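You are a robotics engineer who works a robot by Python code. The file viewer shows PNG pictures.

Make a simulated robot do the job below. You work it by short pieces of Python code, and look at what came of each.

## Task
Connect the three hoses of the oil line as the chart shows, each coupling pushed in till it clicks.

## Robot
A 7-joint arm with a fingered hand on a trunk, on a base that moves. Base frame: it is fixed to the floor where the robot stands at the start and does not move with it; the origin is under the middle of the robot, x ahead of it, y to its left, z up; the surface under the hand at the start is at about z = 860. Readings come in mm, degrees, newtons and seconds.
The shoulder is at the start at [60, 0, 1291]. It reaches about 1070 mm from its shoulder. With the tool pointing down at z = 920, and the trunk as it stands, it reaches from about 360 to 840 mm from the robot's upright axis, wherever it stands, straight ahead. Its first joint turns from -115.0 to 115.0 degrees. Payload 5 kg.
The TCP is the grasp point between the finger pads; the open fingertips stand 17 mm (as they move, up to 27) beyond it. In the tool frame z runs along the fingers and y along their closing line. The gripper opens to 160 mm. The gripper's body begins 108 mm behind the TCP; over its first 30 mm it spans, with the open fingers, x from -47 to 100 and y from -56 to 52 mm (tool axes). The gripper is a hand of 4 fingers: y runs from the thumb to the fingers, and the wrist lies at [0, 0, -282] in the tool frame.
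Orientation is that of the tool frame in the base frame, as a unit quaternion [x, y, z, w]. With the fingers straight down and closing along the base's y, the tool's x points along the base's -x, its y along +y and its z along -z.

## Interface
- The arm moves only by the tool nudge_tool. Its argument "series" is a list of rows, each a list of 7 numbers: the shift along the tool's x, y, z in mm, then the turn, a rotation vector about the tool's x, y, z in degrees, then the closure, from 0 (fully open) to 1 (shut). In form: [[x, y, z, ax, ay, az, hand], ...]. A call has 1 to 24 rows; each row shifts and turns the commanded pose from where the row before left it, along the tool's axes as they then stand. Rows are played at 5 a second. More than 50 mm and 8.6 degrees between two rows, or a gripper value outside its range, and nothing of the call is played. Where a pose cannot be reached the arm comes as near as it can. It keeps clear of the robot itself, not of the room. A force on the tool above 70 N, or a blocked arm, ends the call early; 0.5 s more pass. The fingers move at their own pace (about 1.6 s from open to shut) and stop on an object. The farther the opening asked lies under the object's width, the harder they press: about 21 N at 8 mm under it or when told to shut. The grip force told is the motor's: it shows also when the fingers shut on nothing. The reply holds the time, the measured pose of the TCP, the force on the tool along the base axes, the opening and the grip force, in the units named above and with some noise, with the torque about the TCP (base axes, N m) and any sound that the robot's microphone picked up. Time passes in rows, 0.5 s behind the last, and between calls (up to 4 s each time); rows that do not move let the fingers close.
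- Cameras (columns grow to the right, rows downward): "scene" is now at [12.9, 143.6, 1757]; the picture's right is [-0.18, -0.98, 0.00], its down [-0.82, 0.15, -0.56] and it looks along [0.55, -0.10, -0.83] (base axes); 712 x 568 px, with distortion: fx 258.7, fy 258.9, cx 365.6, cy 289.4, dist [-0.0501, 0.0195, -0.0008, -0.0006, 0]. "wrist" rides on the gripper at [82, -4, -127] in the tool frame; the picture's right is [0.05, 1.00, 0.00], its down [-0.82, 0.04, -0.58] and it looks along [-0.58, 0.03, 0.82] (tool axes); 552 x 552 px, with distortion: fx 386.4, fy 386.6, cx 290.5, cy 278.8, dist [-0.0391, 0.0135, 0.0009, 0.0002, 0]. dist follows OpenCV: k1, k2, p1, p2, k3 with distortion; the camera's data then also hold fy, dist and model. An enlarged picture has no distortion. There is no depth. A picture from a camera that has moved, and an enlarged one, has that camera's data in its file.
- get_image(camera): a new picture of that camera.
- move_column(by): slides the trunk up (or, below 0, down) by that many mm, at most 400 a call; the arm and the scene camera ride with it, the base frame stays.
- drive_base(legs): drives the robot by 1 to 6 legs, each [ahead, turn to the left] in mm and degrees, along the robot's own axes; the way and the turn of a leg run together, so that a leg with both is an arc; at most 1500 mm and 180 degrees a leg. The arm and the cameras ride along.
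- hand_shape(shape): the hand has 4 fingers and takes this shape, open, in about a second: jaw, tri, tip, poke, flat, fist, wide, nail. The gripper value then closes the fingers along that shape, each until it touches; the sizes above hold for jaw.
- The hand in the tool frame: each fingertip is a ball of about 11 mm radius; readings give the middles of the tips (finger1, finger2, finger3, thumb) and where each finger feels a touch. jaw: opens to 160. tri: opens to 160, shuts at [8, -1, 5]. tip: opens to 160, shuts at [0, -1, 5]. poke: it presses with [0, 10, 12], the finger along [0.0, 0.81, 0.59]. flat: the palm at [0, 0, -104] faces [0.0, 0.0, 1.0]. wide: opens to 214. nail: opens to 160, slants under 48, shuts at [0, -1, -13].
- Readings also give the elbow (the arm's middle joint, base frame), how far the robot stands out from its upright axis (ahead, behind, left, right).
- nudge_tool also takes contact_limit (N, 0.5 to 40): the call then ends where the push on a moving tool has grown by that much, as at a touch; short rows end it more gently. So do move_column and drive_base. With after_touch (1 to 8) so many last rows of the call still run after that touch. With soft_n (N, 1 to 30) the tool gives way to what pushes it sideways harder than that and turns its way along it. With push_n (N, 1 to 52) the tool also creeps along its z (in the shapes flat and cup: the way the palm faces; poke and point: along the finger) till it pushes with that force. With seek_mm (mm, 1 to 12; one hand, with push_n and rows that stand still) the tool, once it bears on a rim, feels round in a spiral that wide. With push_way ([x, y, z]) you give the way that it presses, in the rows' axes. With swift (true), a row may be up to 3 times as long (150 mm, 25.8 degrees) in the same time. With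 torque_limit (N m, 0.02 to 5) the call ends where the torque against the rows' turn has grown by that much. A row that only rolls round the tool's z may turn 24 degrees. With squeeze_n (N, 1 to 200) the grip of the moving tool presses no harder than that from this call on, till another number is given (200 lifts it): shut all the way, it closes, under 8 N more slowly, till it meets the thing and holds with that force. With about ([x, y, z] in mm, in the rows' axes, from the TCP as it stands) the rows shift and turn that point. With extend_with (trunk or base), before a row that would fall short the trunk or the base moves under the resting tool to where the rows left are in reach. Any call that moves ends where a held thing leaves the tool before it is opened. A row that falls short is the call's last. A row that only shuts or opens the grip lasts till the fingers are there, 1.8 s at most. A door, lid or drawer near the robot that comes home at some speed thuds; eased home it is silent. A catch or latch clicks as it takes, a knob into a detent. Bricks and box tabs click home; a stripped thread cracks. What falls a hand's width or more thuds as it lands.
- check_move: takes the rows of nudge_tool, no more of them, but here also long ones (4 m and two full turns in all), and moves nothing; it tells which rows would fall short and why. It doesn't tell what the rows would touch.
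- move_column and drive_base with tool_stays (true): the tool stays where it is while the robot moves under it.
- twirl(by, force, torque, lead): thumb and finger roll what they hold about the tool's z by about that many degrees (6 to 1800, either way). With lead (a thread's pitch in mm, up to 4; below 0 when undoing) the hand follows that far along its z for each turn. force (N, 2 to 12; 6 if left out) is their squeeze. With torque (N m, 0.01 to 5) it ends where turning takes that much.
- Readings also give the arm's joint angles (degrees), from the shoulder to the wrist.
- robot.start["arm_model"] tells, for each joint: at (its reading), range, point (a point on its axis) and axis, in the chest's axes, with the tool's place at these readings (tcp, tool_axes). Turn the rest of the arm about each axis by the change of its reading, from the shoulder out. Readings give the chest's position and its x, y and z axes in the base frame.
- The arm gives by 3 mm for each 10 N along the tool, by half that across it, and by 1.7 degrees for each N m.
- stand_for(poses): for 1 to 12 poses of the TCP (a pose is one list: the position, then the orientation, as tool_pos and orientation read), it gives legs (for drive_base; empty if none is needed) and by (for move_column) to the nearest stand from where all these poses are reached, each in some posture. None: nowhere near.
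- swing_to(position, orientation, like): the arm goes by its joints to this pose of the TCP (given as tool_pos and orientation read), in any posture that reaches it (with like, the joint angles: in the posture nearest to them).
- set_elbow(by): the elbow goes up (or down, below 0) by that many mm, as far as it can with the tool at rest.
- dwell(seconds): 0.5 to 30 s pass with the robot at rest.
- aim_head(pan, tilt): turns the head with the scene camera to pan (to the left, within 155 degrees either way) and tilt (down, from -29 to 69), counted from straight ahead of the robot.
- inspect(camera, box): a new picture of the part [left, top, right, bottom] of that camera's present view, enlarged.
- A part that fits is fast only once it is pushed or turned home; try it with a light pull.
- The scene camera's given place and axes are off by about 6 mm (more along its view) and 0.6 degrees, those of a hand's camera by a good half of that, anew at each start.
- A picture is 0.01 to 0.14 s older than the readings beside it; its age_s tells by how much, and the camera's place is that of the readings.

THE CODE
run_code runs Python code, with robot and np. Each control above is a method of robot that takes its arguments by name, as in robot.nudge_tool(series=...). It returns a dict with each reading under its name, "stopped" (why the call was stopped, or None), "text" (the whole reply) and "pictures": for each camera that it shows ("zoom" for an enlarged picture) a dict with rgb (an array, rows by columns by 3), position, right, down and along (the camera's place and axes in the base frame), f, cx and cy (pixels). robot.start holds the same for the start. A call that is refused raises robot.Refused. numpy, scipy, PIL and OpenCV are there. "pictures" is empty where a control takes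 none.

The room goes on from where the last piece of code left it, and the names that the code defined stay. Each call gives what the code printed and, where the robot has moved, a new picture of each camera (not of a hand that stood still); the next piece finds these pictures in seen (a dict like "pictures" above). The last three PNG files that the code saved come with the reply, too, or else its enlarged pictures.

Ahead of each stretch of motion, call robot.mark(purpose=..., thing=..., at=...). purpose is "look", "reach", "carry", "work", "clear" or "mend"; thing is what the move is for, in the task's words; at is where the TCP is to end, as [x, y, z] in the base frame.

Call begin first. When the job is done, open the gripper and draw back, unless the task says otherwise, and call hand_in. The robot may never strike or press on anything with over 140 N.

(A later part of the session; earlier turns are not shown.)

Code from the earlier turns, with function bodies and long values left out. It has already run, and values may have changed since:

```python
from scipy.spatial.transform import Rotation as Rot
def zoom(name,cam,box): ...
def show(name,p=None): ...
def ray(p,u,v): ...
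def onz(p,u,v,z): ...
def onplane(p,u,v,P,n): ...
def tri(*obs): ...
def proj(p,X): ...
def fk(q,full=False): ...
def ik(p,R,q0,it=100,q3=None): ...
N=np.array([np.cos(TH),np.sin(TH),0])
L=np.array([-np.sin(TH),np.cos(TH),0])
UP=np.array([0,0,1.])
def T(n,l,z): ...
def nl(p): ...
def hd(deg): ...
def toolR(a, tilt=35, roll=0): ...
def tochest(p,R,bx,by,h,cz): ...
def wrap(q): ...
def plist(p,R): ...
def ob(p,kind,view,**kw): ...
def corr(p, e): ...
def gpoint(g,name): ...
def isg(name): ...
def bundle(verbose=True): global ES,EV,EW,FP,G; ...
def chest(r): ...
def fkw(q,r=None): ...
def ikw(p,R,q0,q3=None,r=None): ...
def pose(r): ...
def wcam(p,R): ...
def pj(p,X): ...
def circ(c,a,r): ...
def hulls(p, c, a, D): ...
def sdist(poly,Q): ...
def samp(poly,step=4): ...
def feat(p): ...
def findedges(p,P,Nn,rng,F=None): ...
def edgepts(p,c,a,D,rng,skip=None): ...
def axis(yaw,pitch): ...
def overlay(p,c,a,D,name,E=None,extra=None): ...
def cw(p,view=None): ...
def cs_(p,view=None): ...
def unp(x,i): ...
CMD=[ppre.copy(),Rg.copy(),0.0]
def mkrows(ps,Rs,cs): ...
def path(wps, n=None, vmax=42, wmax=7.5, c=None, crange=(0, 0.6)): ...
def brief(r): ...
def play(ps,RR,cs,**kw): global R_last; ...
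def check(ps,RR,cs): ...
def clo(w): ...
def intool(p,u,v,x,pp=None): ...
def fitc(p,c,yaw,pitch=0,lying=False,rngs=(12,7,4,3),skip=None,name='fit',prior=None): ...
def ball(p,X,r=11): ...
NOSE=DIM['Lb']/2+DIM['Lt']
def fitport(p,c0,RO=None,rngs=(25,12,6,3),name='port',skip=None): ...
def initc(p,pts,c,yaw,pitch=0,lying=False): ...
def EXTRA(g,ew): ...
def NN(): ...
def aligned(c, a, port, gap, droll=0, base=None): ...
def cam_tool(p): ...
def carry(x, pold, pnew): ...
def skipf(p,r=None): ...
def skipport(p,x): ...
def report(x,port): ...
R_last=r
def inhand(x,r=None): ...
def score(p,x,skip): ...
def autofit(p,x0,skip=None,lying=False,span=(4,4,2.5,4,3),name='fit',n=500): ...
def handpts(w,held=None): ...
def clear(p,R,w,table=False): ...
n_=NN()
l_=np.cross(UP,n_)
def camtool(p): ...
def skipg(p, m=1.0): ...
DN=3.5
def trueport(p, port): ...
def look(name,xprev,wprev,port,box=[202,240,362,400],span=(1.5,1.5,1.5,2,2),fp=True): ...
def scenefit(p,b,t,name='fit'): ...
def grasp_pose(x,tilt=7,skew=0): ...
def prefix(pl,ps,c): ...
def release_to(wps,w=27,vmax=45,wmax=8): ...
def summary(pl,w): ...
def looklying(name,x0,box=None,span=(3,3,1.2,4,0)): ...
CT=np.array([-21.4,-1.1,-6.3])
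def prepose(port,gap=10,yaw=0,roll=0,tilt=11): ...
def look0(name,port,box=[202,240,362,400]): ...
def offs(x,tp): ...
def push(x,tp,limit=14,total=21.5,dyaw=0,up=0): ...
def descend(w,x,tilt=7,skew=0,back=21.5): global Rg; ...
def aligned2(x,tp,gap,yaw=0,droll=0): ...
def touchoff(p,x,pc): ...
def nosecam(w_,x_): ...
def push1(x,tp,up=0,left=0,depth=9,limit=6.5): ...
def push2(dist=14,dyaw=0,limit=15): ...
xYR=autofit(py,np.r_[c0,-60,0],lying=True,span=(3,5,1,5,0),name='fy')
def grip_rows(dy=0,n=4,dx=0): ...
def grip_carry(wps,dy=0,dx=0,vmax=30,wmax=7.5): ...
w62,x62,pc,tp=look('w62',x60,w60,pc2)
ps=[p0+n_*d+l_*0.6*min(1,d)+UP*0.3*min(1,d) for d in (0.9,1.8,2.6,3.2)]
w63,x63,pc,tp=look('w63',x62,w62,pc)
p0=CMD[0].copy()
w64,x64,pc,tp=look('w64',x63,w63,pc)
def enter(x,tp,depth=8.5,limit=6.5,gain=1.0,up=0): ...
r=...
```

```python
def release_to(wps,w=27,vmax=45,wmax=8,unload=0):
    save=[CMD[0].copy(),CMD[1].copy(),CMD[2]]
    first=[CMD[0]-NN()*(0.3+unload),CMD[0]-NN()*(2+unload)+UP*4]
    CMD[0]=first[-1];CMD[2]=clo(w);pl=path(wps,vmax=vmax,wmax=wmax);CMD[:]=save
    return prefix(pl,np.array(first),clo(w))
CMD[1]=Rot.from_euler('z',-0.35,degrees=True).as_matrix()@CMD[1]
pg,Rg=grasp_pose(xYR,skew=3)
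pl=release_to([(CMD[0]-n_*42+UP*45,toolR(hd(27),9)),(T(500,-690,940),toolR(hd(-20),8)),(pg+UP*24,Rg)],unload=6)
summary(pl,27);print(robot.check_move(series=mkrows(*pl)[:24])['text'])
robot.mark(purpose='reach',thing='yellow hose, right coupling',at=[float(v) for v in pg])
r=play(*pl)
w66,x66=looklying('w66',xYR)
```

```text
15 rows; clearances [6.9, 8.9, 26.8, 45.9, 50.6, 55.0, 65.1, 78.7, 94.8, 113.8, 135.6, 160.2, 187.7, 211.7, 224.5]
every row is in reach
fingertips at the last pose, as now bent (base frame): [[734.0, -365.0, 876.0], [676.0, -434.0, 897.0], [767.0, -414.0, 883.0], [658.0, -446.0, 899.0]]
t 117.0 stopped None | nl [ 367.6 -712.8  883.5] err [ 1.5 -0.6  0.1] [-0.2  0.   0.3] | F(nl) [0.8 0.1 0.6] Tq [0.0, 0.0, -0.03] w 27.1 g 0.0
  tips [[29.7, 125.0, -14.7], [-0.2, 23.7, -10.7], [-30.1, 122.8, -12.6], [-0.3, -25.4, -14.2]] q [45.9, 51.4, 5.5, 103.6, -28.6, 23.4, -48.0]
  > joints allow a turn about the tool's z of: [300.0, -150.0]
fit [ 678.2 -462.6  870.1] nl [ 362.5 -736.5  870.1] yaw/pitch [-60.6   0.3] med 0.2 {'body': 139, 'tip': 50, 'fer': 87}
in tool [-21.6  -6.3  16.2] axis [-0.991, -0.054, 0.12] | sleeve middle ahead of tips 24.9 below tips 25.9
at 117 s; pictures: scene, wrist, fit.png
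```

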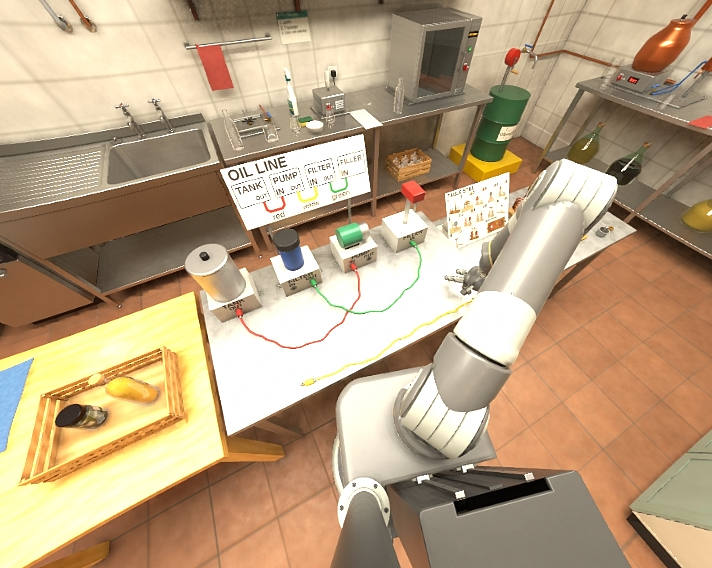

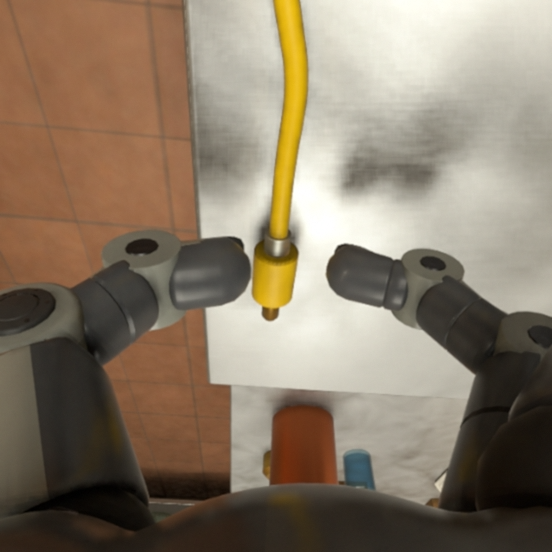

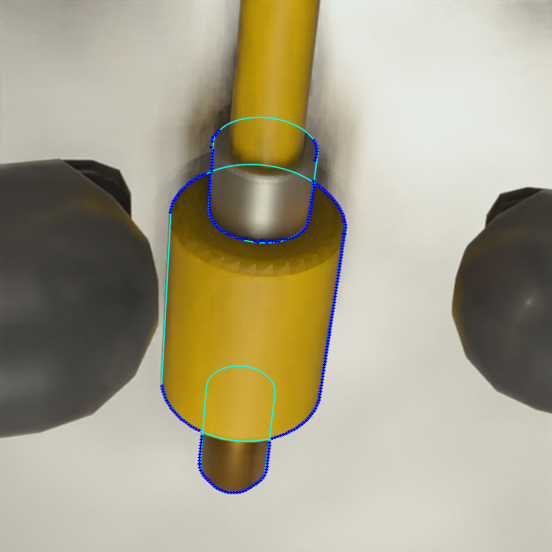

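```python
r=descend(w66,x66,skew=3,back=21.6)
w67,x67=looklying('w67',x66,span=(1.5,1.5,1,2,0))
port=gpoint(G,'pumpOut')+l_*-1.2-n_*0.8
def prepose(port,gap=10,yaw=0,roll=0,tilt=11):
    a=hd(G['th']+yaw);R=toolR(a,tilt,roll);up=Rot.from_rotvec(a*np.radians(roll)).apply(UP)
    return port+up*2-NN()*(NOSE+DN+gap)-R@CT,R
# clearance of the hand from the red coupling and hose at PUMP IN, when pushed home at PUMP OUT
pin=gpoint(G,'pumpIn')+l_*-1.2-n_*0.8
red=[(pin-n_*s_,9.7) for s_ in np.arange(0,29,3)]+[(pin-n_*s_+l_*0.0006*(s_-30)**2*v-UP*0.003*(s_-30)**2*w_,4.5) for s_ in np.arange(30,130,5) for v in (-1,0,3) for w_ in (0,1)]
RP=np.array([q for q,_ in red]);RR_=np.array([q for _,q in red])
def clear_red(p,R,w):
    HP,nm=handpts(w);X=HP[:,:3]@R.T+p;d=np.linalg.norm(X[:,None]-RP[None],axis=2)-HP[:,3:4]-RR_[None];i=d.min(1).argmin();return round(float(d.min()),1),nm[i]
for roll in (15,20,24,28):
    ph,Rh=prepose(port,-18,4,roll);print(roll,clear_red(ph,Rh,2),clear_red(ph,Rh,27),clear(ph,Rh,2,True),clear(ph,Rh,27,True))
```

```text
t 119.8 stopped stopped in row 11: the force on the tool changed by as much as was asked; the commanded pose now lies on the row's line, as far along as the tool got | nl [ 362.4 -715.8  859.5] err [ 0.3 -0.9  5.2] [ 0.1 -0.2  0.3] | F(nl) [ 0.1 -0.   0.6] Tq [0.08, -0.09, 0.02] w 23.6 g 0.1
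  tips [[29.5, 122.3, -13.8], [0.1, 21.5, -11.8], [-30.1, 122.8, -12.6], [0.5, -24.7, -14.3]] q [46.1, 54.5, 5.0, 102.3, -28.5, 21.1, -47.5]
  > touch: [[32.4, 122.4, -3.9], -, -, -]
  > joints allow a turn about the tool's z of: [300.0, -150.0]
  > stopped in row 11: the force on the tool changed by as much as was asked; the commanded pose now lies on the row's line, as far along as the tool got
tip heights [ 9.7 11.  15.9 13.2]
fit [ 678.7 -463.4  868.7] nl [ 362.5 -737.5  868.7] yaw/pitch [-60.6   0.1] med 0.31 {'body': 217, 'tip': 46, 'fer': 108}
in tool [-22.6  -1.1  -6.4] axis [-0.991, -0.058, 0.121] | sleeve middle ahead of tips 23.5 below tips 3.8
15 (-3.2, 'f12') (25.3, 'f21') ((0.8, 'pump', 'f32'), (24.7, 'thumb1')) ((6.3, 'pump', 'f32'), (21.8, 'thumb1'))
20 (2.2, 'f12') (28.9, 'f21') ((0.7, 'pump', 'f32'), (21.2, 'thumb1')) ((6.0, 'pump', 'f32'), (17.4, 'thumb1'))
24 (7.7, 'f12') (32.0, 'f21') ((0.6, 'pump', 'f32'), (18.5, 'thumb1')) ((6.0, 'pump', 'f32'), (13.9, 'thumb1'))
28 (13.5, 'f12') (35.3, 'f21') ((0.4, 'pump', 'f32'), (15.7, 'thumb1')) ((8.5, 'pump', 'f32'), (10.5, 'thumb1'))
at 120 s; pictures: scene, wrist, fit.png
```

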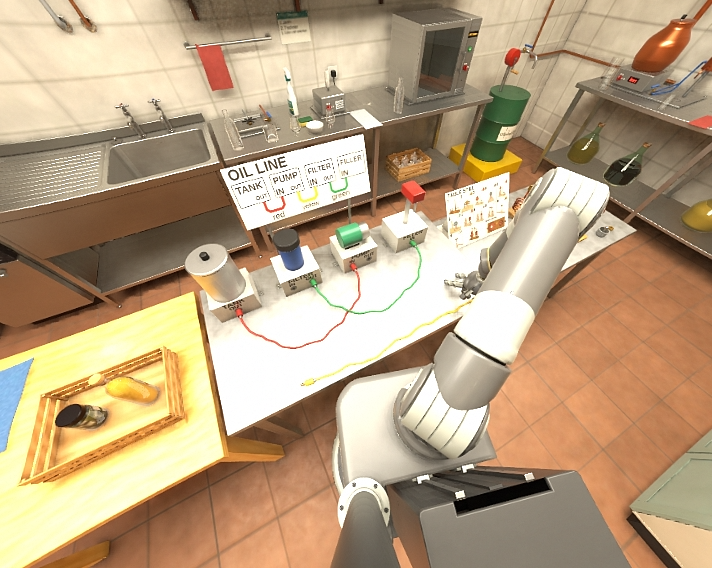

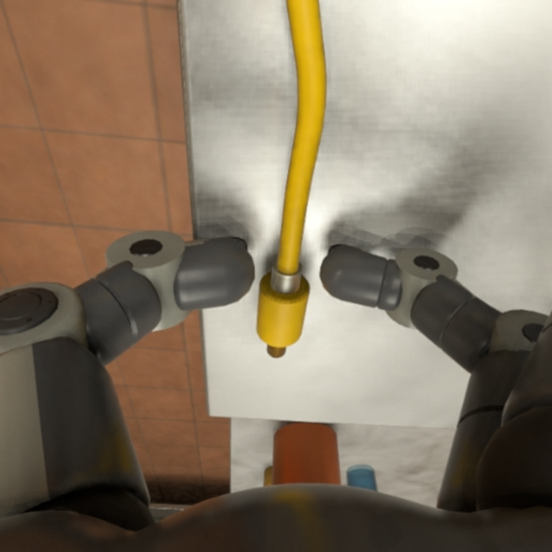

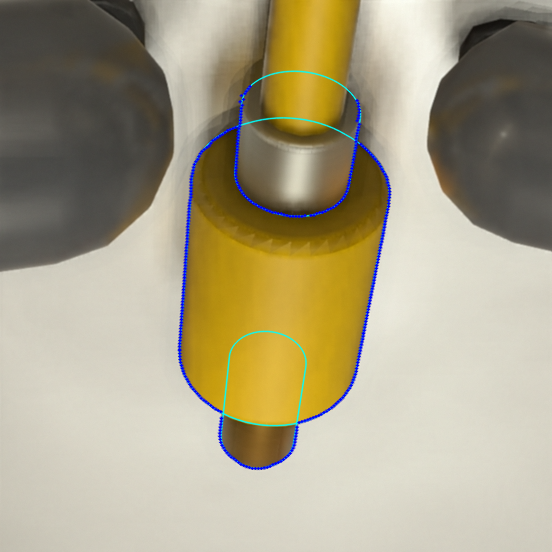

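```python
ppi,Ri=prepose(port,11,0,24)
pl=grip_carry([(T(440,-690,930),toolR(hd(-35),8,4)),(T(555,-560,938),toolR(hd(2),9,14)),(T(630,-452,912),toolR(hd(24),10,23)),(ppi,Ri)],dx=-0.3,vmax=36)
summary(pl,2);print([clear_red(p,R,2)[0] for p,R in zip(pl[0],pl[1])]);print(robot.check_move(series=mkrows(*pl)[:24])['text'])
q=np.array(R_last['joint angles'])
for p_i,R_i in list(zip(pl[0],pl[1]))[5::2]:
    q,e=ikw(p_i,R_i,q);print(np.round(q),round(e,4))
```

```text
20 rows; clearances [257.4, 257.4, 257.4, 257.4, 257.4, 256.5, 236.8, 204.8, 176.5, 155.9, 137.4, 120.9, 112.4, 96.9, 81.2, 70.3, 59.5, 46.7, 31.5, 23.2]
[338.2, 338.2, 338.2, 338.2, 339.5, 338.4, 318.6, 290.9, 264.1, 236.7, 204.9, 171.3, 138.5, 109.2, 83.1, 57.3, 36.5, 25.1, 13.3, 7.4]
every row is in reach
fingertips at the last pose, as now bent (base frame): [[705.0, 33.0, 947.0], [777.0, -34.0, 909.0], [758.0, 59.0, 956.0], [798.0, -72.0, 892.0]]
[ 47.  52.   6. 104. -29.  23. -49.] 0.0
[ 51.  48.  14. 104. -32.  26. -61.] 0.0
[ 53.  49.  22. 103. -34.  29. -72.] 0.0
[ 55.  51.  30. 103. -36.  30. -83.] 0.0
[ 55.  54.  37. 103. -37.  33. -93.] 0.0
[  53.   60.   42.   99.  -39.   38. -102.] 0.0
[  49.   68.   46.   92.  -41.   45. -113.] 0.0
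[  45.   73.   47.   86.  -42.   48. -117.] 0.0001
at 120 s; pictures: scene, wrist
```

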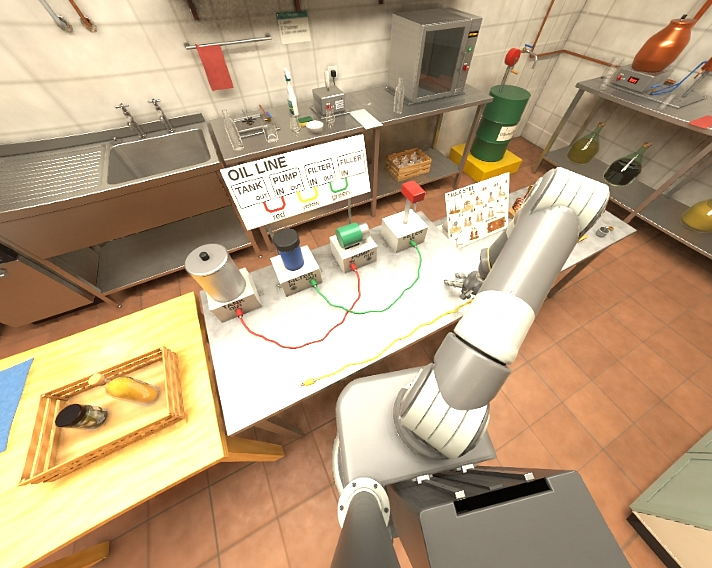

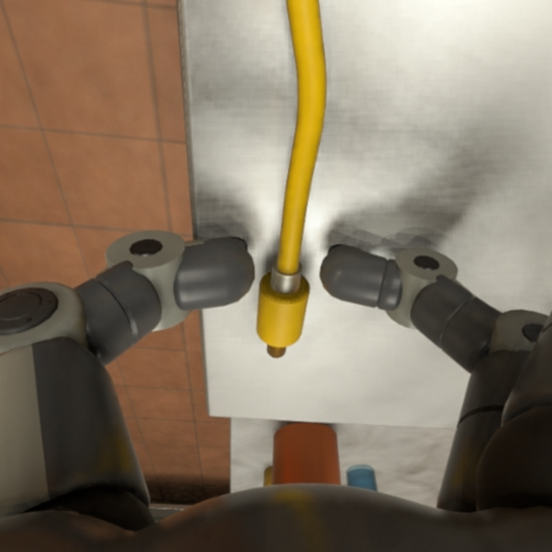

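```python
robot.mark(purpose='carry',thing='yellow hose coupling to PUMP OUT',at=[float(v) for v in ppi])
r=play(*pl)
w68,x68,pc,tp=look0('w68',port);nosecam(w68,x68)
```

```text
t 125.2 stopped None | nl [ 660.  -428.7  888.2] err [-2.8  0.3 -3. ] [-0.3  0.1  0.4] | F(nl) [-0.9 -0.3 -0.3] Tq [0.02, 0.01, -0.02] w 0.0 g 9.4
  tips [[30.0, 94.3, 5.1], [-0.3, 9.4, -11.0], [-30.0, 94.4, 4.7], [0.0, -14.6, -13.1]] q [44.4, 72.4, 45.8, 86.0, -41.0, 47.5, -117.7]
  > touch: [-, [-8.9, 7.2, -10.3], -, [-10.1, -10.1, -10.9]]
  > joints allow a turn about the tool's z of: [360.0, -60.0]
fit [804.2 -43.  899.1] nl [ 678.8 -433.4  899.1] yaw/pitch [31.5  0.5] med 0.16 {'body': 101, 'tip': 31, 'fer': 10}
in tool [-20.7  -0.   -8.2] axis [-0.981, 0.033, 0.191] | sleeve middle ahead of tips 21.0 below tips -0.1
port [844.8 -19.  898.9] nl [ 725.9 -432.5  898.9] shift [-0.7  1.   0.6] R 12.76 med 0.01 113
nose rel port (ahead,left,up) [-14.14, 0.99, -1.5] yaw err 2.14 pitch 0.53
nose in cam [-3.16, 31.71, 177.84] mid [-2.8, 11.27, 156.56]
at 125 s; pictures: scene, wrist, fit.png, port.png, w68.png
```

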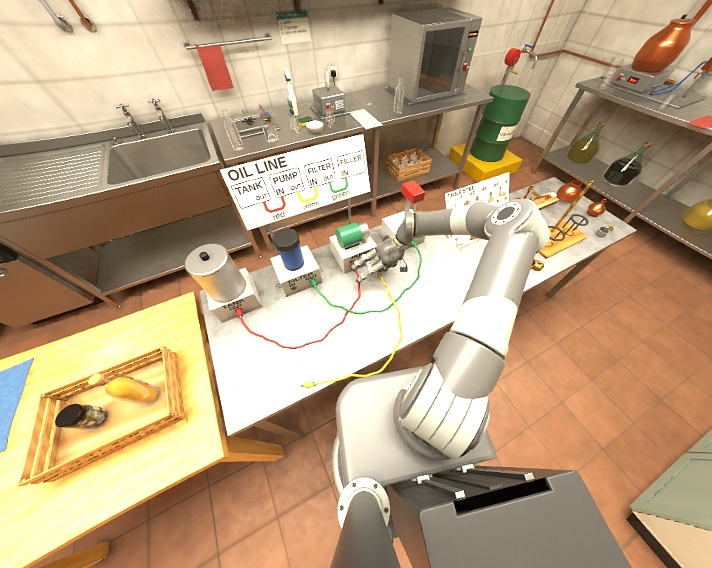

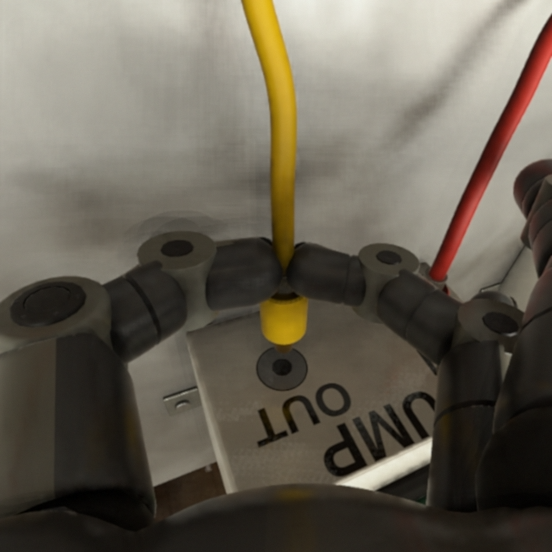

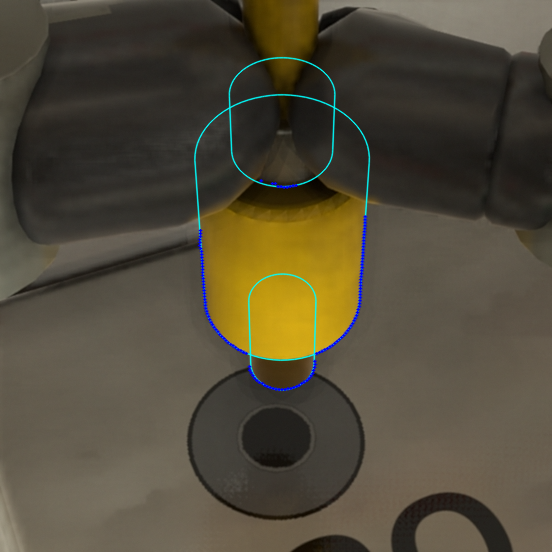

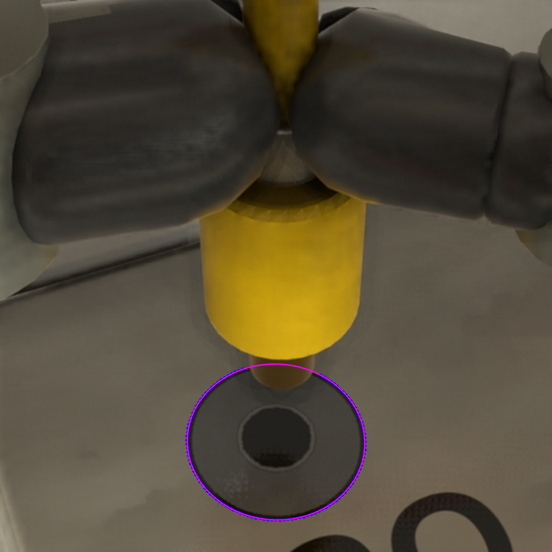

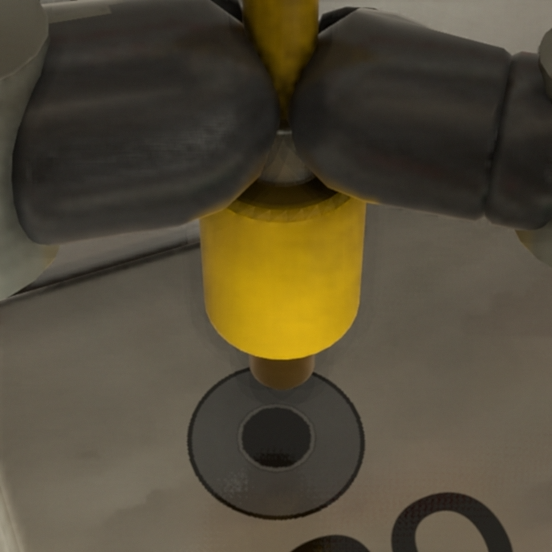

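```python
def approach(x,tp,gap=0.6,yaw=0):
    pa,Ra=aligned2(x,tp,gap,yaw=yaw);d=(pa-CMD[0])@n_
    ps=[pa-n_*d*f for f in (0.72,0.4,0.17,0.05,0)]
    return play(np.array(ps),np.array([Ra]*len(ps)),[1.0]*len(ps))
robot.mark(purpose='work',thing='yellow hose coupling into PUMP OUT',at=[float(v) for v in CMD[0]+n_*31])
r=approach(x68,tp,0.8,yaw=1.8)
w69,x69,pc,tp=look('w69',x68,w68,pc);nosecam(w69,x69);touchoff(cw(w69),x69,pc)
```

```text
t 126.6 stopped None | nl [ 674.6 -427.8  891.7] err [-1.5  1.9 -1.4] [ 0.  -0.3  0.2] | F(nl) [ 1.   0.3 -0.7] Tq [-0.01, -0.01, -0.04] w 0.0 g 9.9
  tips [[30.0, 94.3, 5.1], [-0.3, 9.4, -11.0], [-30.0, 94.4, 4.7], [0.0, -14.6, -13.1]] q [43.0, 72.9, 45.9, 83.7, -40.8, 48.6, -117.5]
  > touch: [-, [-9.3, 7.1, -10.4], -, [-9.7, -9.7, -11.0]]
  > joints allow a turn about the tool's z of: [360.0, -60.0]
fit [816.6 -36.3 901.6] nl [ 692.9 -433.7  901.6] yaw/pitch [30.7  0.9] med 0.19 {'body': 95, 'tip': 34, 'fer': 9}
in tool [-20.1  -1.3  -7.7] axis [-0.983, 0.032, 0.183] | sleeve middle ahead of tips 20.5 below tips 0.6
port [845.4 -19.1 898.8] nl [ 726.4 -433.   898.8] shift [ 0.5 -0.4 -0.1] R 12.76 med 0.03 93
nose rel port (ahead,left,up) [-0.56, 0.79, 1.12] yaw err 1.31 pitch 0.9
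nose in cam [-3.22, 31.91, 177.24] mid [-2.78, 11.36, 156.07]
if touching: left, up 0.97 0.8
at 127 s; pictures: scene, wrist, fit.png, port.png, w69.png
```

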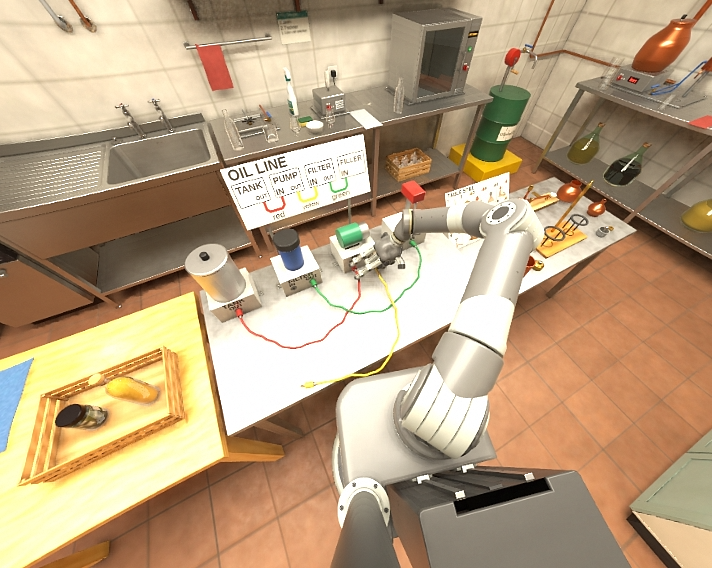

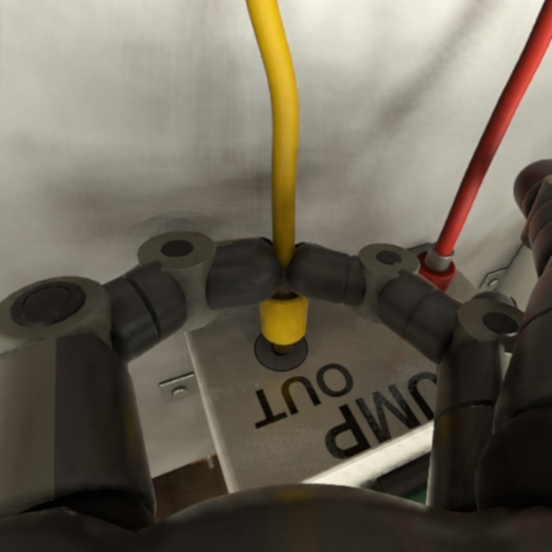

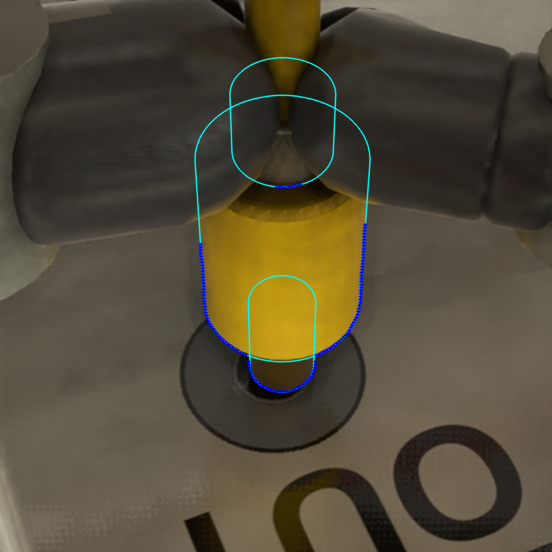

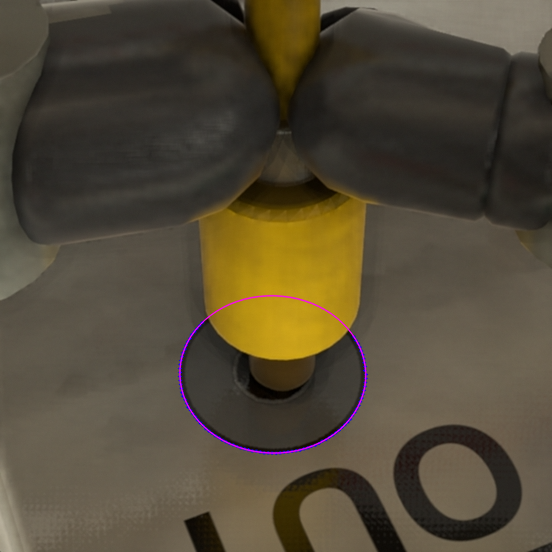

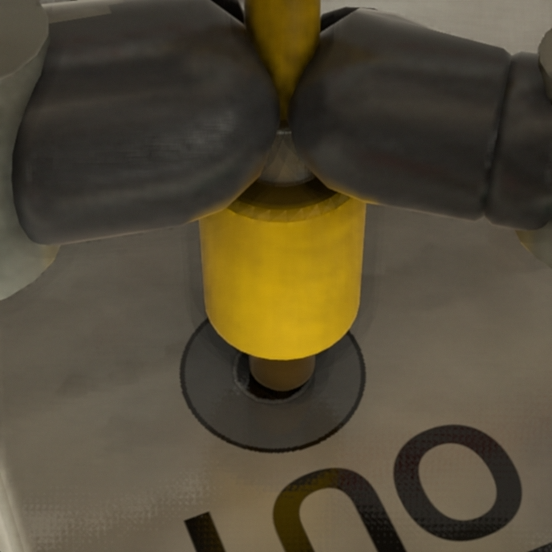

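```python
p0=CMD[0].copy()
r=play(np.array([p0-l_*0.8-UP*0.6+n_*0.1]),np.array([CMD[1]]),[1.0])
w70,x70,pc,tp=look('w70',x69,w69,pc);nosecam(w70,x70);touchoff(cw(w70),x70,pc)
print([clear(CMD[0]+n_*18,Rot.from_euler('z',d,degrees=True).as_matrix()@CMD[1],2) for d in (3,4,5,6)])
```

```text
t 127.3 stopped None | nl [ 674.5 -428.2  891. ] err [-1.7  2.4 -1.5] [0.1 0.3 0.2] | F(nl) [-0.6 -1.4 -0.2] Tq [0.01, 0.07, 0.01] w 0.0 g 9.9
  tips [[30.0, 94.3, 5.1], [-0.3, 9.4, -11.0], [-30.0, 94.4, 4.7], [0.0, -14.6, -13.1]] q [42.8, 73.2, 45.8, 82.9, -40.8, 49.5, -117.9]
  > touch: [-, [-8.9, 6.8, -10.1], -, [-10.4, -9.4, -11.0]]
  > joints allow a turn about the tool's z of: [360.0, -60.0]
fit [817.5 -37.1 901.9] nl [ 693.2 -434.9  901.9] yaw/pitch [30.8  0.6] med 0.22 {'body': 104, 'tip': 34, 'fer': 15}
in tool [-20.7  -1.5  -9.1] axis [-0.983, 0.034, 0.18] | sleeve middle ahead of tips 20.8 below tips -0.8
port [845.2 -18.8 900.2] nl [ 726.3 -432.6  900.2] shift [-0.1  0.4  1.4] R 12.76 med 0.01 94
nose rel port (ahead,left,up) [-0.09, -0.65, -0.11] yaw err 1.4 pitch 0.61
nose in cam [-3.16, 31.96, 177.29] mid [-2.79, 11.38, 156.14]
if touching: left, up -0.64 -0.17
[(-4.5, 'pump', 'f32'), (-3.0, 'pump', 'f32'), (-1.4, 'pump', 'f32'), (0.1, 'pump', 'f32')]
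at 127 s; pictures: scene, wrist, fit.png, port.png, w70.png
```

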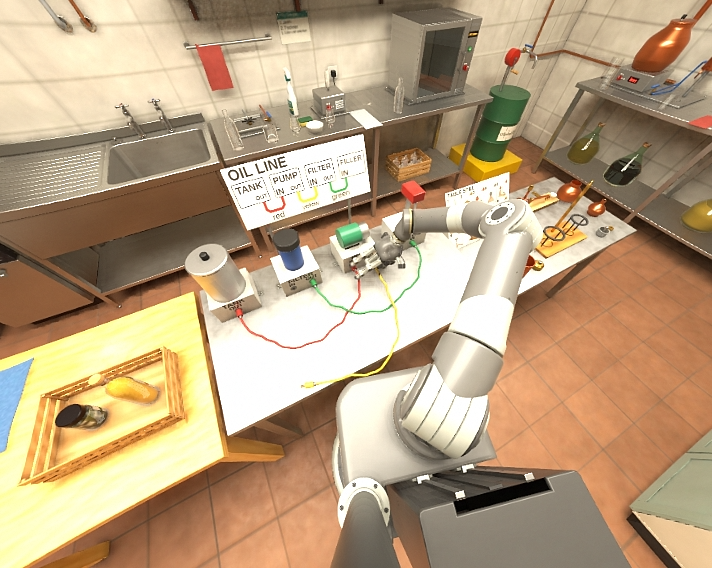

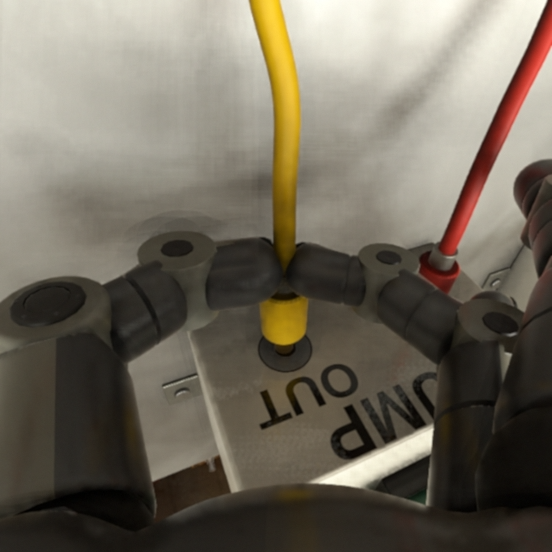

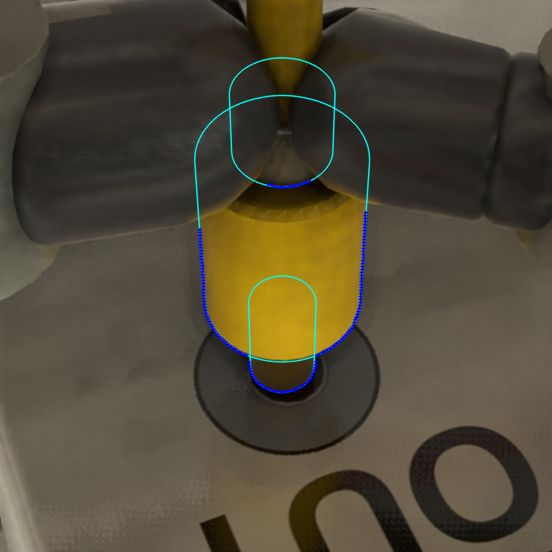

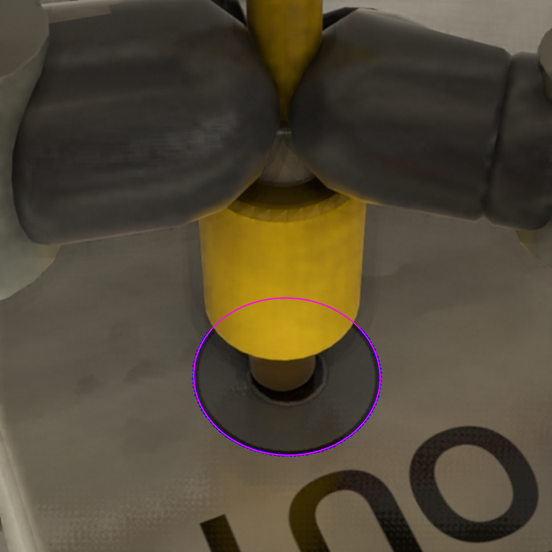

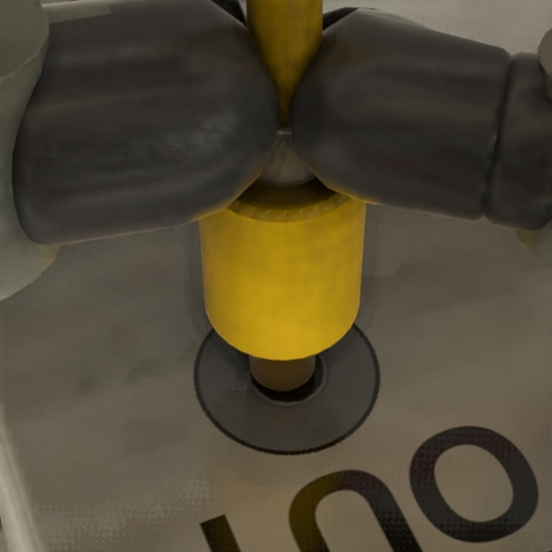

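```python
r=enter(x70,tp,depth=7.5,gain=0.75,up=0.35)
if not r['stopped'] and nl(np.array(r['contact_force']))[0]>-5.5:
    r=push2(dist=14.5,dyaw=4.8)
zoom('w71','wrist',[202,240,362,400]);show('w71')
```

```text
t 129.0 stopped None | nl [ 682.9 -428.   890.9] err [-2.   2.1 -2. ] [0.1 0.2 0.2] | F(nl) [-2.9 -0.6  0.2] Tq [0.02, -0.03, -0.02] w 0.0 g 21.1
  tips [[30.0, 94.3, 5.1], [0.1, 8.4, -11.7], [-30.0, 94.4, 4.7], [0.1, -13.2, -13.1]] q [41.8, 73.8, 45.8, 81.1, -40.7, 50.4, -118.2]
  > touch: [-, [-9.3, 6.8, -10.5], -, [-9.9, -9.6, -11.7]]
  > joints allow a turn about the tool's z of: [360.0, -60.0]
t 130.7 stopped stopped in row 6: the force on the tool changed by as much as was asked; the commanded pose now lies on the row's line, as far along as the tool got | nl [ 687.1 -429.3  890.9] err [-11.8   0.8  -2. ] [ 0.   0.1 -0.1] | F(nl) [-3.7 -0.7  0.7] Tq [0.0, 0.01, -0.09] w 0.0 g 20.6
  tips [[30.0, 94.3, 5.1], [0.2, 8.0, -11.4], [-30.0, 94.4, 4.7], [-0.6, -14.1, -14.3]] q [40.7, 75.1, 46.2, 77.8, -41.9, 54.8, -123.9]
  > touch: [-, [-9.8, 7.1, -10.6], -, [-9.0, -10.3, -12.4]]
  > joints allow a turn about the tool's z of: [360.0, -50.0]
  > stopped in row 6: the force on the tool changed by as much as was asked; the commanded pose now lies on the row's line, as far along as the tool got
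at 131 s; pictures: scene, wrist, w71.png
```

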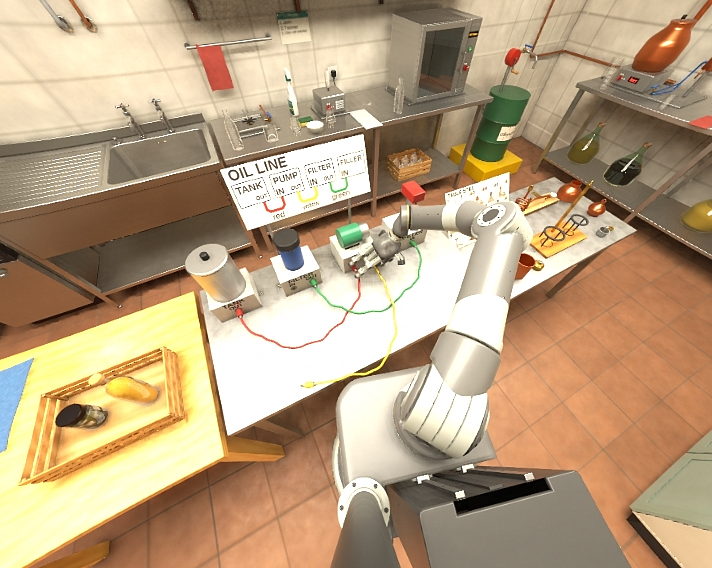

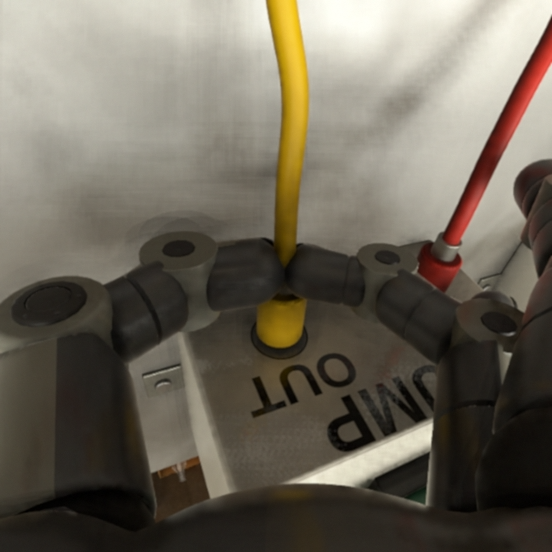

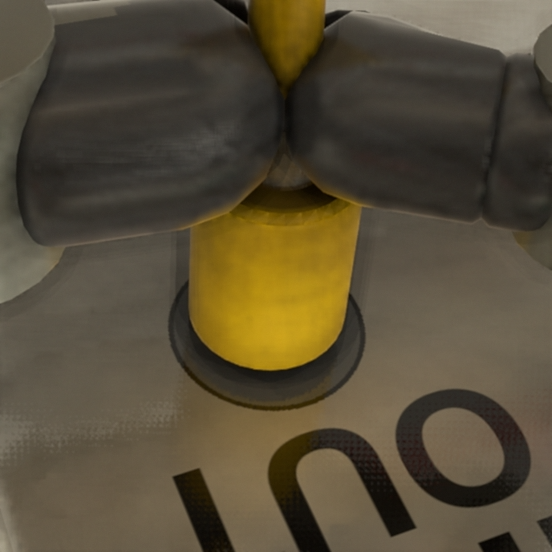

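```python
r=push2(dist=12,dyaw=0,limit=25)
zoom('w72','wrist',[202,240,362,400]);show('w72')
```

```text
t 132.2 stopped None | nl [ 691.2 -429.4  890.4] err [-7.9 -0.1 -0.5] [-0.1  0.3 -0.2] | F(nl) [-21.5  -0.    0. ] Tq [0.03, -0.11, -0.25] w 0.0 g 21.2
  tips [[30.0, 94.3, 5.1], [0.2, 8.0, -11.4], [-30.0, 94.4, 4.7], [-0.6, -14.1, -14.3]] q [39.8, 75.7, 46.1, 76.3, -41.9, 55.7, -124.2]
  > touch: [-, [-8.2, 7.3, -11.1], -, [-7.5, -8.5, -7.0]]
  > joints allow a turn about the tool's z of: [360.0, -50.0]
  > heard: snap
at 132 s; pictures: scene, wrist, w72.png
```

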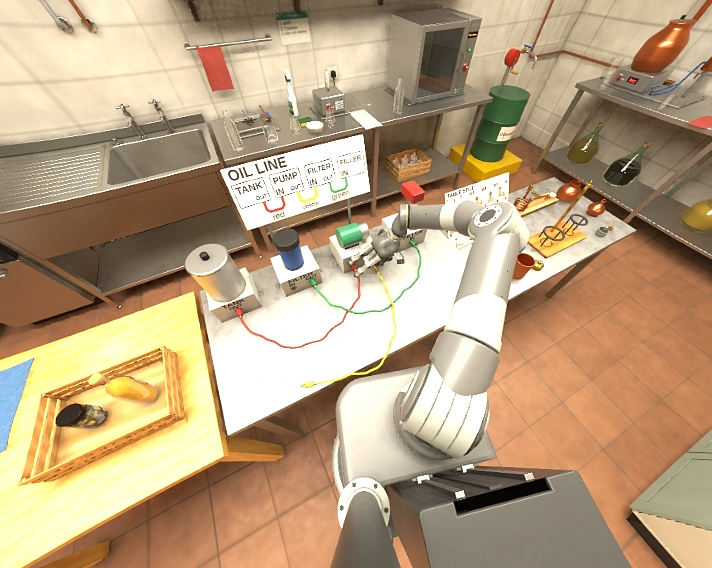

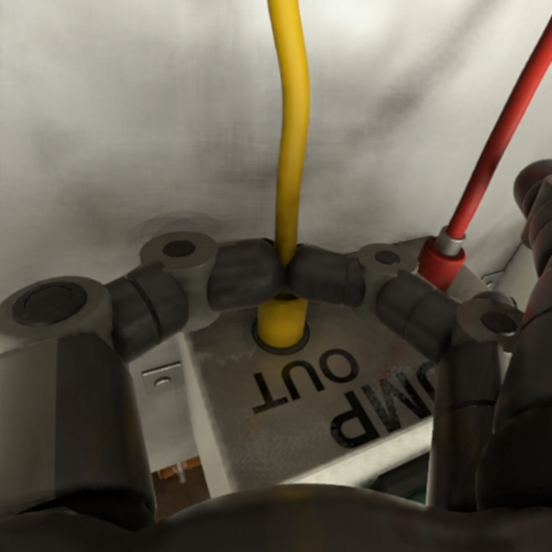

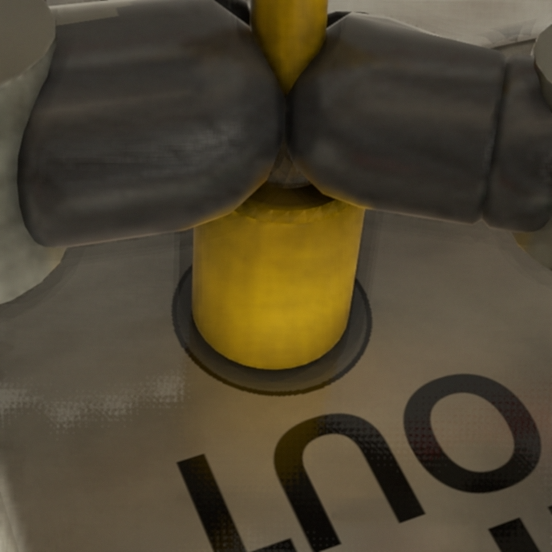

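```python
s10=zoom('s10','scene',[285,320,405,415]);show('s10')
```

```text
at 132 s; pictures: s10.png
```

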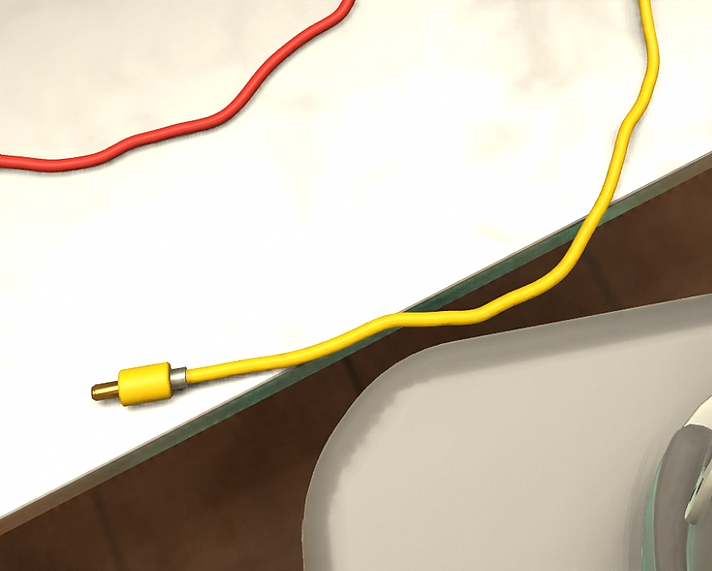

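```python
p=cs_(s10,2);xYL=scenefit(p,(145,384),(92,393))
print('edge',nl(onz(p,0,517,860.3)),nl(onz(p,280,370,860.3)))
pg,Rg=grasp_pose(xYL,skew=0)
Rnow=CMD[1]
pl=release_to([(CMD[0]-n_*45+UP*45,toolR(hd(35),10,18)),(T(500,-230,950),toolR(hd(72),8,4)),(pg+UP*45-L*15+N*15,toolR(hd(xYL[3]-4),7)),(pg+UP*24,Rg)],unload=7.5)
summary(pl,27);print([clear_red(p_i,R_i,27)[0] for p_i,R_i in zip(pl[0],pl[1])][:8]);print(robot.check_move(series=mkrows(*pl)[:24])['text'])
q=np.array(R_last['joint angles'])
for p_i,R_i in list(zip(pl[0],pl[1]))[1::2]:
    q,e=ikw(p_i,R_i,q);print(np.round(q),round(e,4),nl(fkw(q)[2][3]))
```

```text
scene [315.8 165.2 869.8] [356.2 -11.8 869.8] 101.6
edge [329.7  83.3 860.3] [330.9 -82.3 860.3]
18 rows; clearances [6.3, 9.0, 29.8, 61.5, 80.0, 98.2, 116.1, 133.8, 151.3, 169.1, 192.5, 206.8, 224.6, 243.3, 262.0, 280.6, 294.9, 301.5]
[31.1, 33.9, 49.1, 62.8, 58.5, 50.2, 46.7, 47.7]
every row is in reach
fingertips at the last pose, as now bent (base frame): [[232.0, 96.0, 876.0], [311.0, 141.0, 896.0], [220.0, 154.0, 883.0], [333.0, 145.0, 898.0]]
[  40.   75.   46.   77.  -42.   56. -124.] 0.0 [ 316.3 -531.8 1364.2]
[  43.   64.   46.   90.  -44.   50. -118.] 0.0 [ 290.8 -525.7 1432.5]
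[  44.   58.   46.  103.  -47.   45. -120.] 0.0 [ 276.3 -514.5 1470.4]
[  40.   51.   45.  116.  -52.   36. -113.] 0.0 [ 283.8 -477.8 1512.5]
[  29.   44.   42.  128.  -57.   28. -103.] 0.0 [ 304.7 -417.4 1549.7]
[ 17.  39.  38. 136. -63.  20. -91.] 0.0 [ 321.1 -356.  1572.3]
[ -6.  35.  25. 141. -74.   9. -69.] 0.0 [ 337.6 -257.6 1585.6]
[-51.  36.  -7. 143. -62. -11. -60.] 0.0 [ 304.1  -87.3 1580.7]
[-64.  42. -13. 142. -50. -18. -66.] 0.0 [ 290.2  -25.6 1553.3]
at 132 s; pictures: scene, wrist
```

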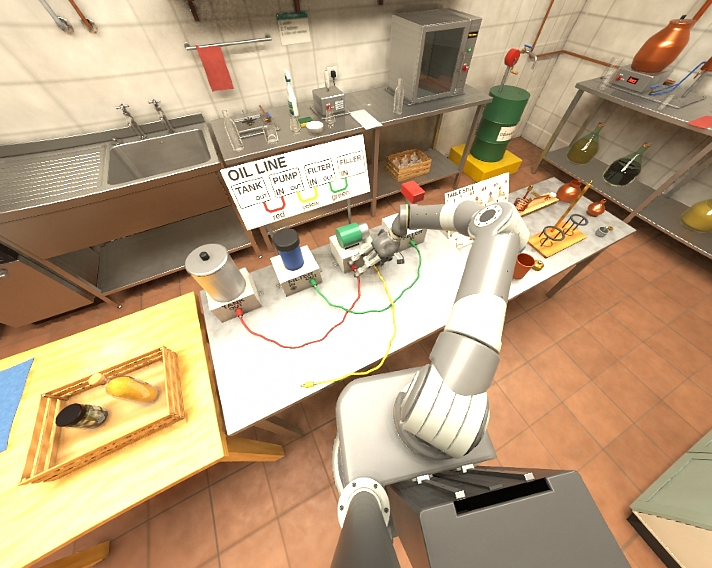

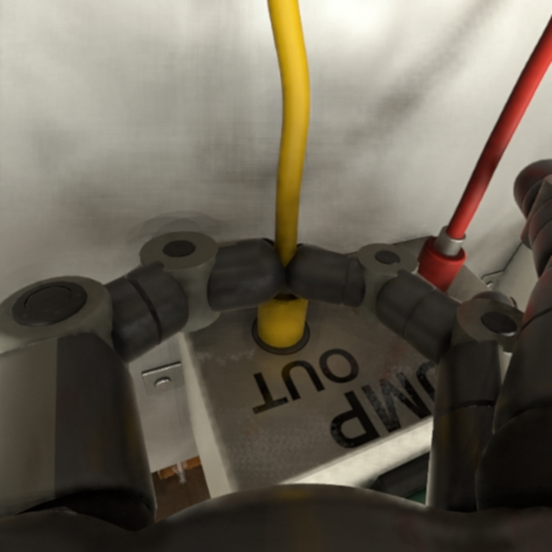

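```python
pl=release_to([(CMD[0]-n_*45+UP*45,toolR(hd(35),10,18)),(T(500,-230,950),toolR(hd(72),8,4)),(pg+UP*45-L*15+N*15,toolR(hd(xYL[3]-4),7)),(pg+UP*24,Rg)],unload=7.5,vmax=38,wmax=7)
print(len(pl[0]))
robot.mark(purpose='reach',thing='yellow hose, left coupling',at=[float(v) for v in pg])
r=play(*pl)
w73,x73=looklying('w73',xYL)
```

```text
18
t 136.2 stopped None | nl [349.9 -30.6 884.9] err [ 0.  -0.1  1.5] [ 0.  -0.1  0.4] | F(nl) [-0.6 -0.4  0.2] Tq [-0.06, -0.02, -0.01] w 27.4 g 0.0
  tips [[30.1, 124.9, -14.7], [-0.8, 24.0, -11.8], [-30.0, 123.8, -15.4], [0.2, -26.6, -14.1]] q [-13.2, 49.5, 35.6, 142.9, -124.2, 27.1, -30.8]
  > joints allow a turn about the tool's z of: [270.0, -190.0]
fit [315.9 163.3 868.8] nl [355.4 -13.4 868.8] yaw/pitch [101.7   0.1] med 0.17 {'body': 199, 'tip': 51, 'fer': 87}
in tool [-15.9   0.   18.2] axis [-0.993, -0.004, 0.12] | sleeve middle ahead of tips 19.2 below tips 29.0
at 136 s; pictures: scene, wrist, fit.png
```

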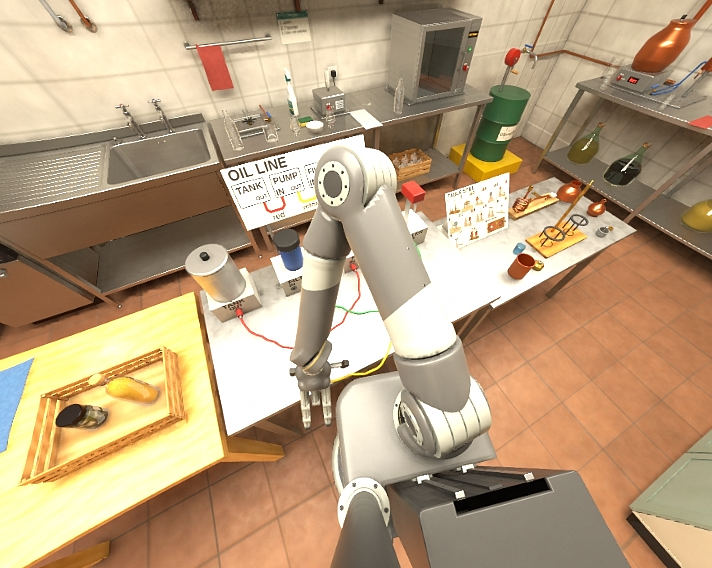

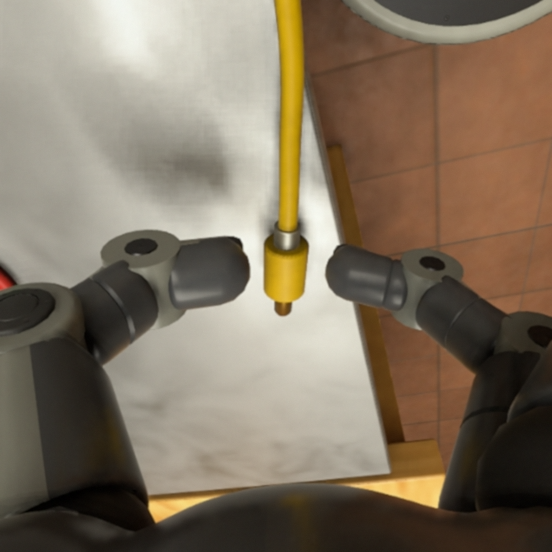

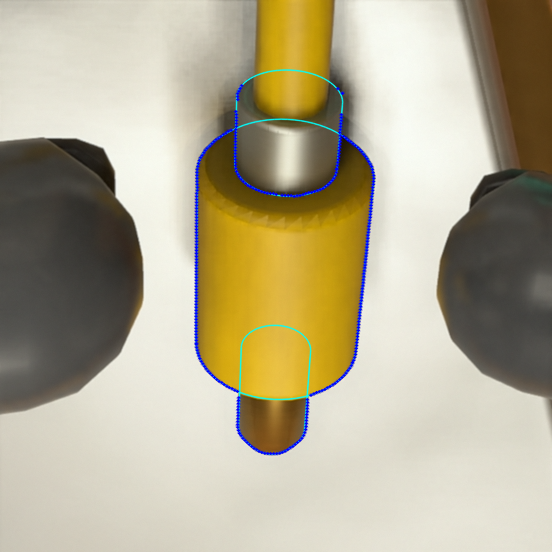

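```python
BN=np.array([0,0.3,-12.3])
r=descend(w73,x73,skew=1,back=21.6)
w74,x74=looklying('w74',x73,span=(1.5,1.5,1,2,0))
port=gpoint(G,'filtIn')+l_*-1.2-n_*0.3;ppi,Ri=prepose(port,11,-1)
pl=grip_carry([(T(410,-45,925),toolR(hd(85),8)),(T(560,-80,925),toolR(hd(45),10)),(ppi,Ri)],vmax=36)
summary(pl,2);print(robot.check_move(series=mkrows(*pl)[:24])['text'])
```

```text
t 138.7 stopped stopped in row 10: the force on the tool changed by as much as was asked; the commanded pose now lies on the row's line, as far along as the tool got | nl [350.  -33.9 858.8] err [-0.5 -2.2  5.1] [ 0.1 -0.   0.2] | F(nl) [ 0.6 -0.2  1. ] Tq [-0.04, -0.03, 0.02] w 23.8 g 0.1
  tips [[30.1, 124.9, -14.7], [-0.7, 21.8, -12.3], [-30.2, 122.0, -12.0], [1.2, -24.8, -13.8]] q [-12.8, 54.8, 34.4, 141.3, -130.9, 30.2, -29.6]
  > touch: [-, [5.9, 15.5, -1.9], -, [8.3, -16.3, -2.6]]
  > joints allow a turn about the tool's z of: [260.0, -190.0]
  > stopped in row 10: the force on the tool changed by as much as was asked; the commanded pose now lies on the row's line, as far along as the tool got
tip heights [ 9.2 10.8 14.  12.1]
fit [315.8 163.4 870.3] nl [355.3 -13.3 870.3] yaw/pitch [101.7   0. ] med 0.25 {'body': 216, 'tip': 45, 'fer': 93}
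in tool [-22.6   0.8  -8.8] axis [-0.992, -0.022, 0.123] | sleeve middle ahead of tips 23.1 below tips 1.4
18 rows; clearances [307.5, 307.5, 307.5, 307.5, 307.5, 307.5, 292.6, 266.6, 246.2, 227.0, 207.9, 188.7, 168.8, 146.7, 118.0, 81.4, 55.6, 40.7]
every row is in reach
fingertips at the last pose, as now bent (base frame): [[532.0, 343.0, 899.0], [608.0, 267.0, 902.0], [586.0, 369.0, 908.0], [630.0, 226.0, 904.0]]
at 139 s; pictures: scene, wrist, fit.png
```

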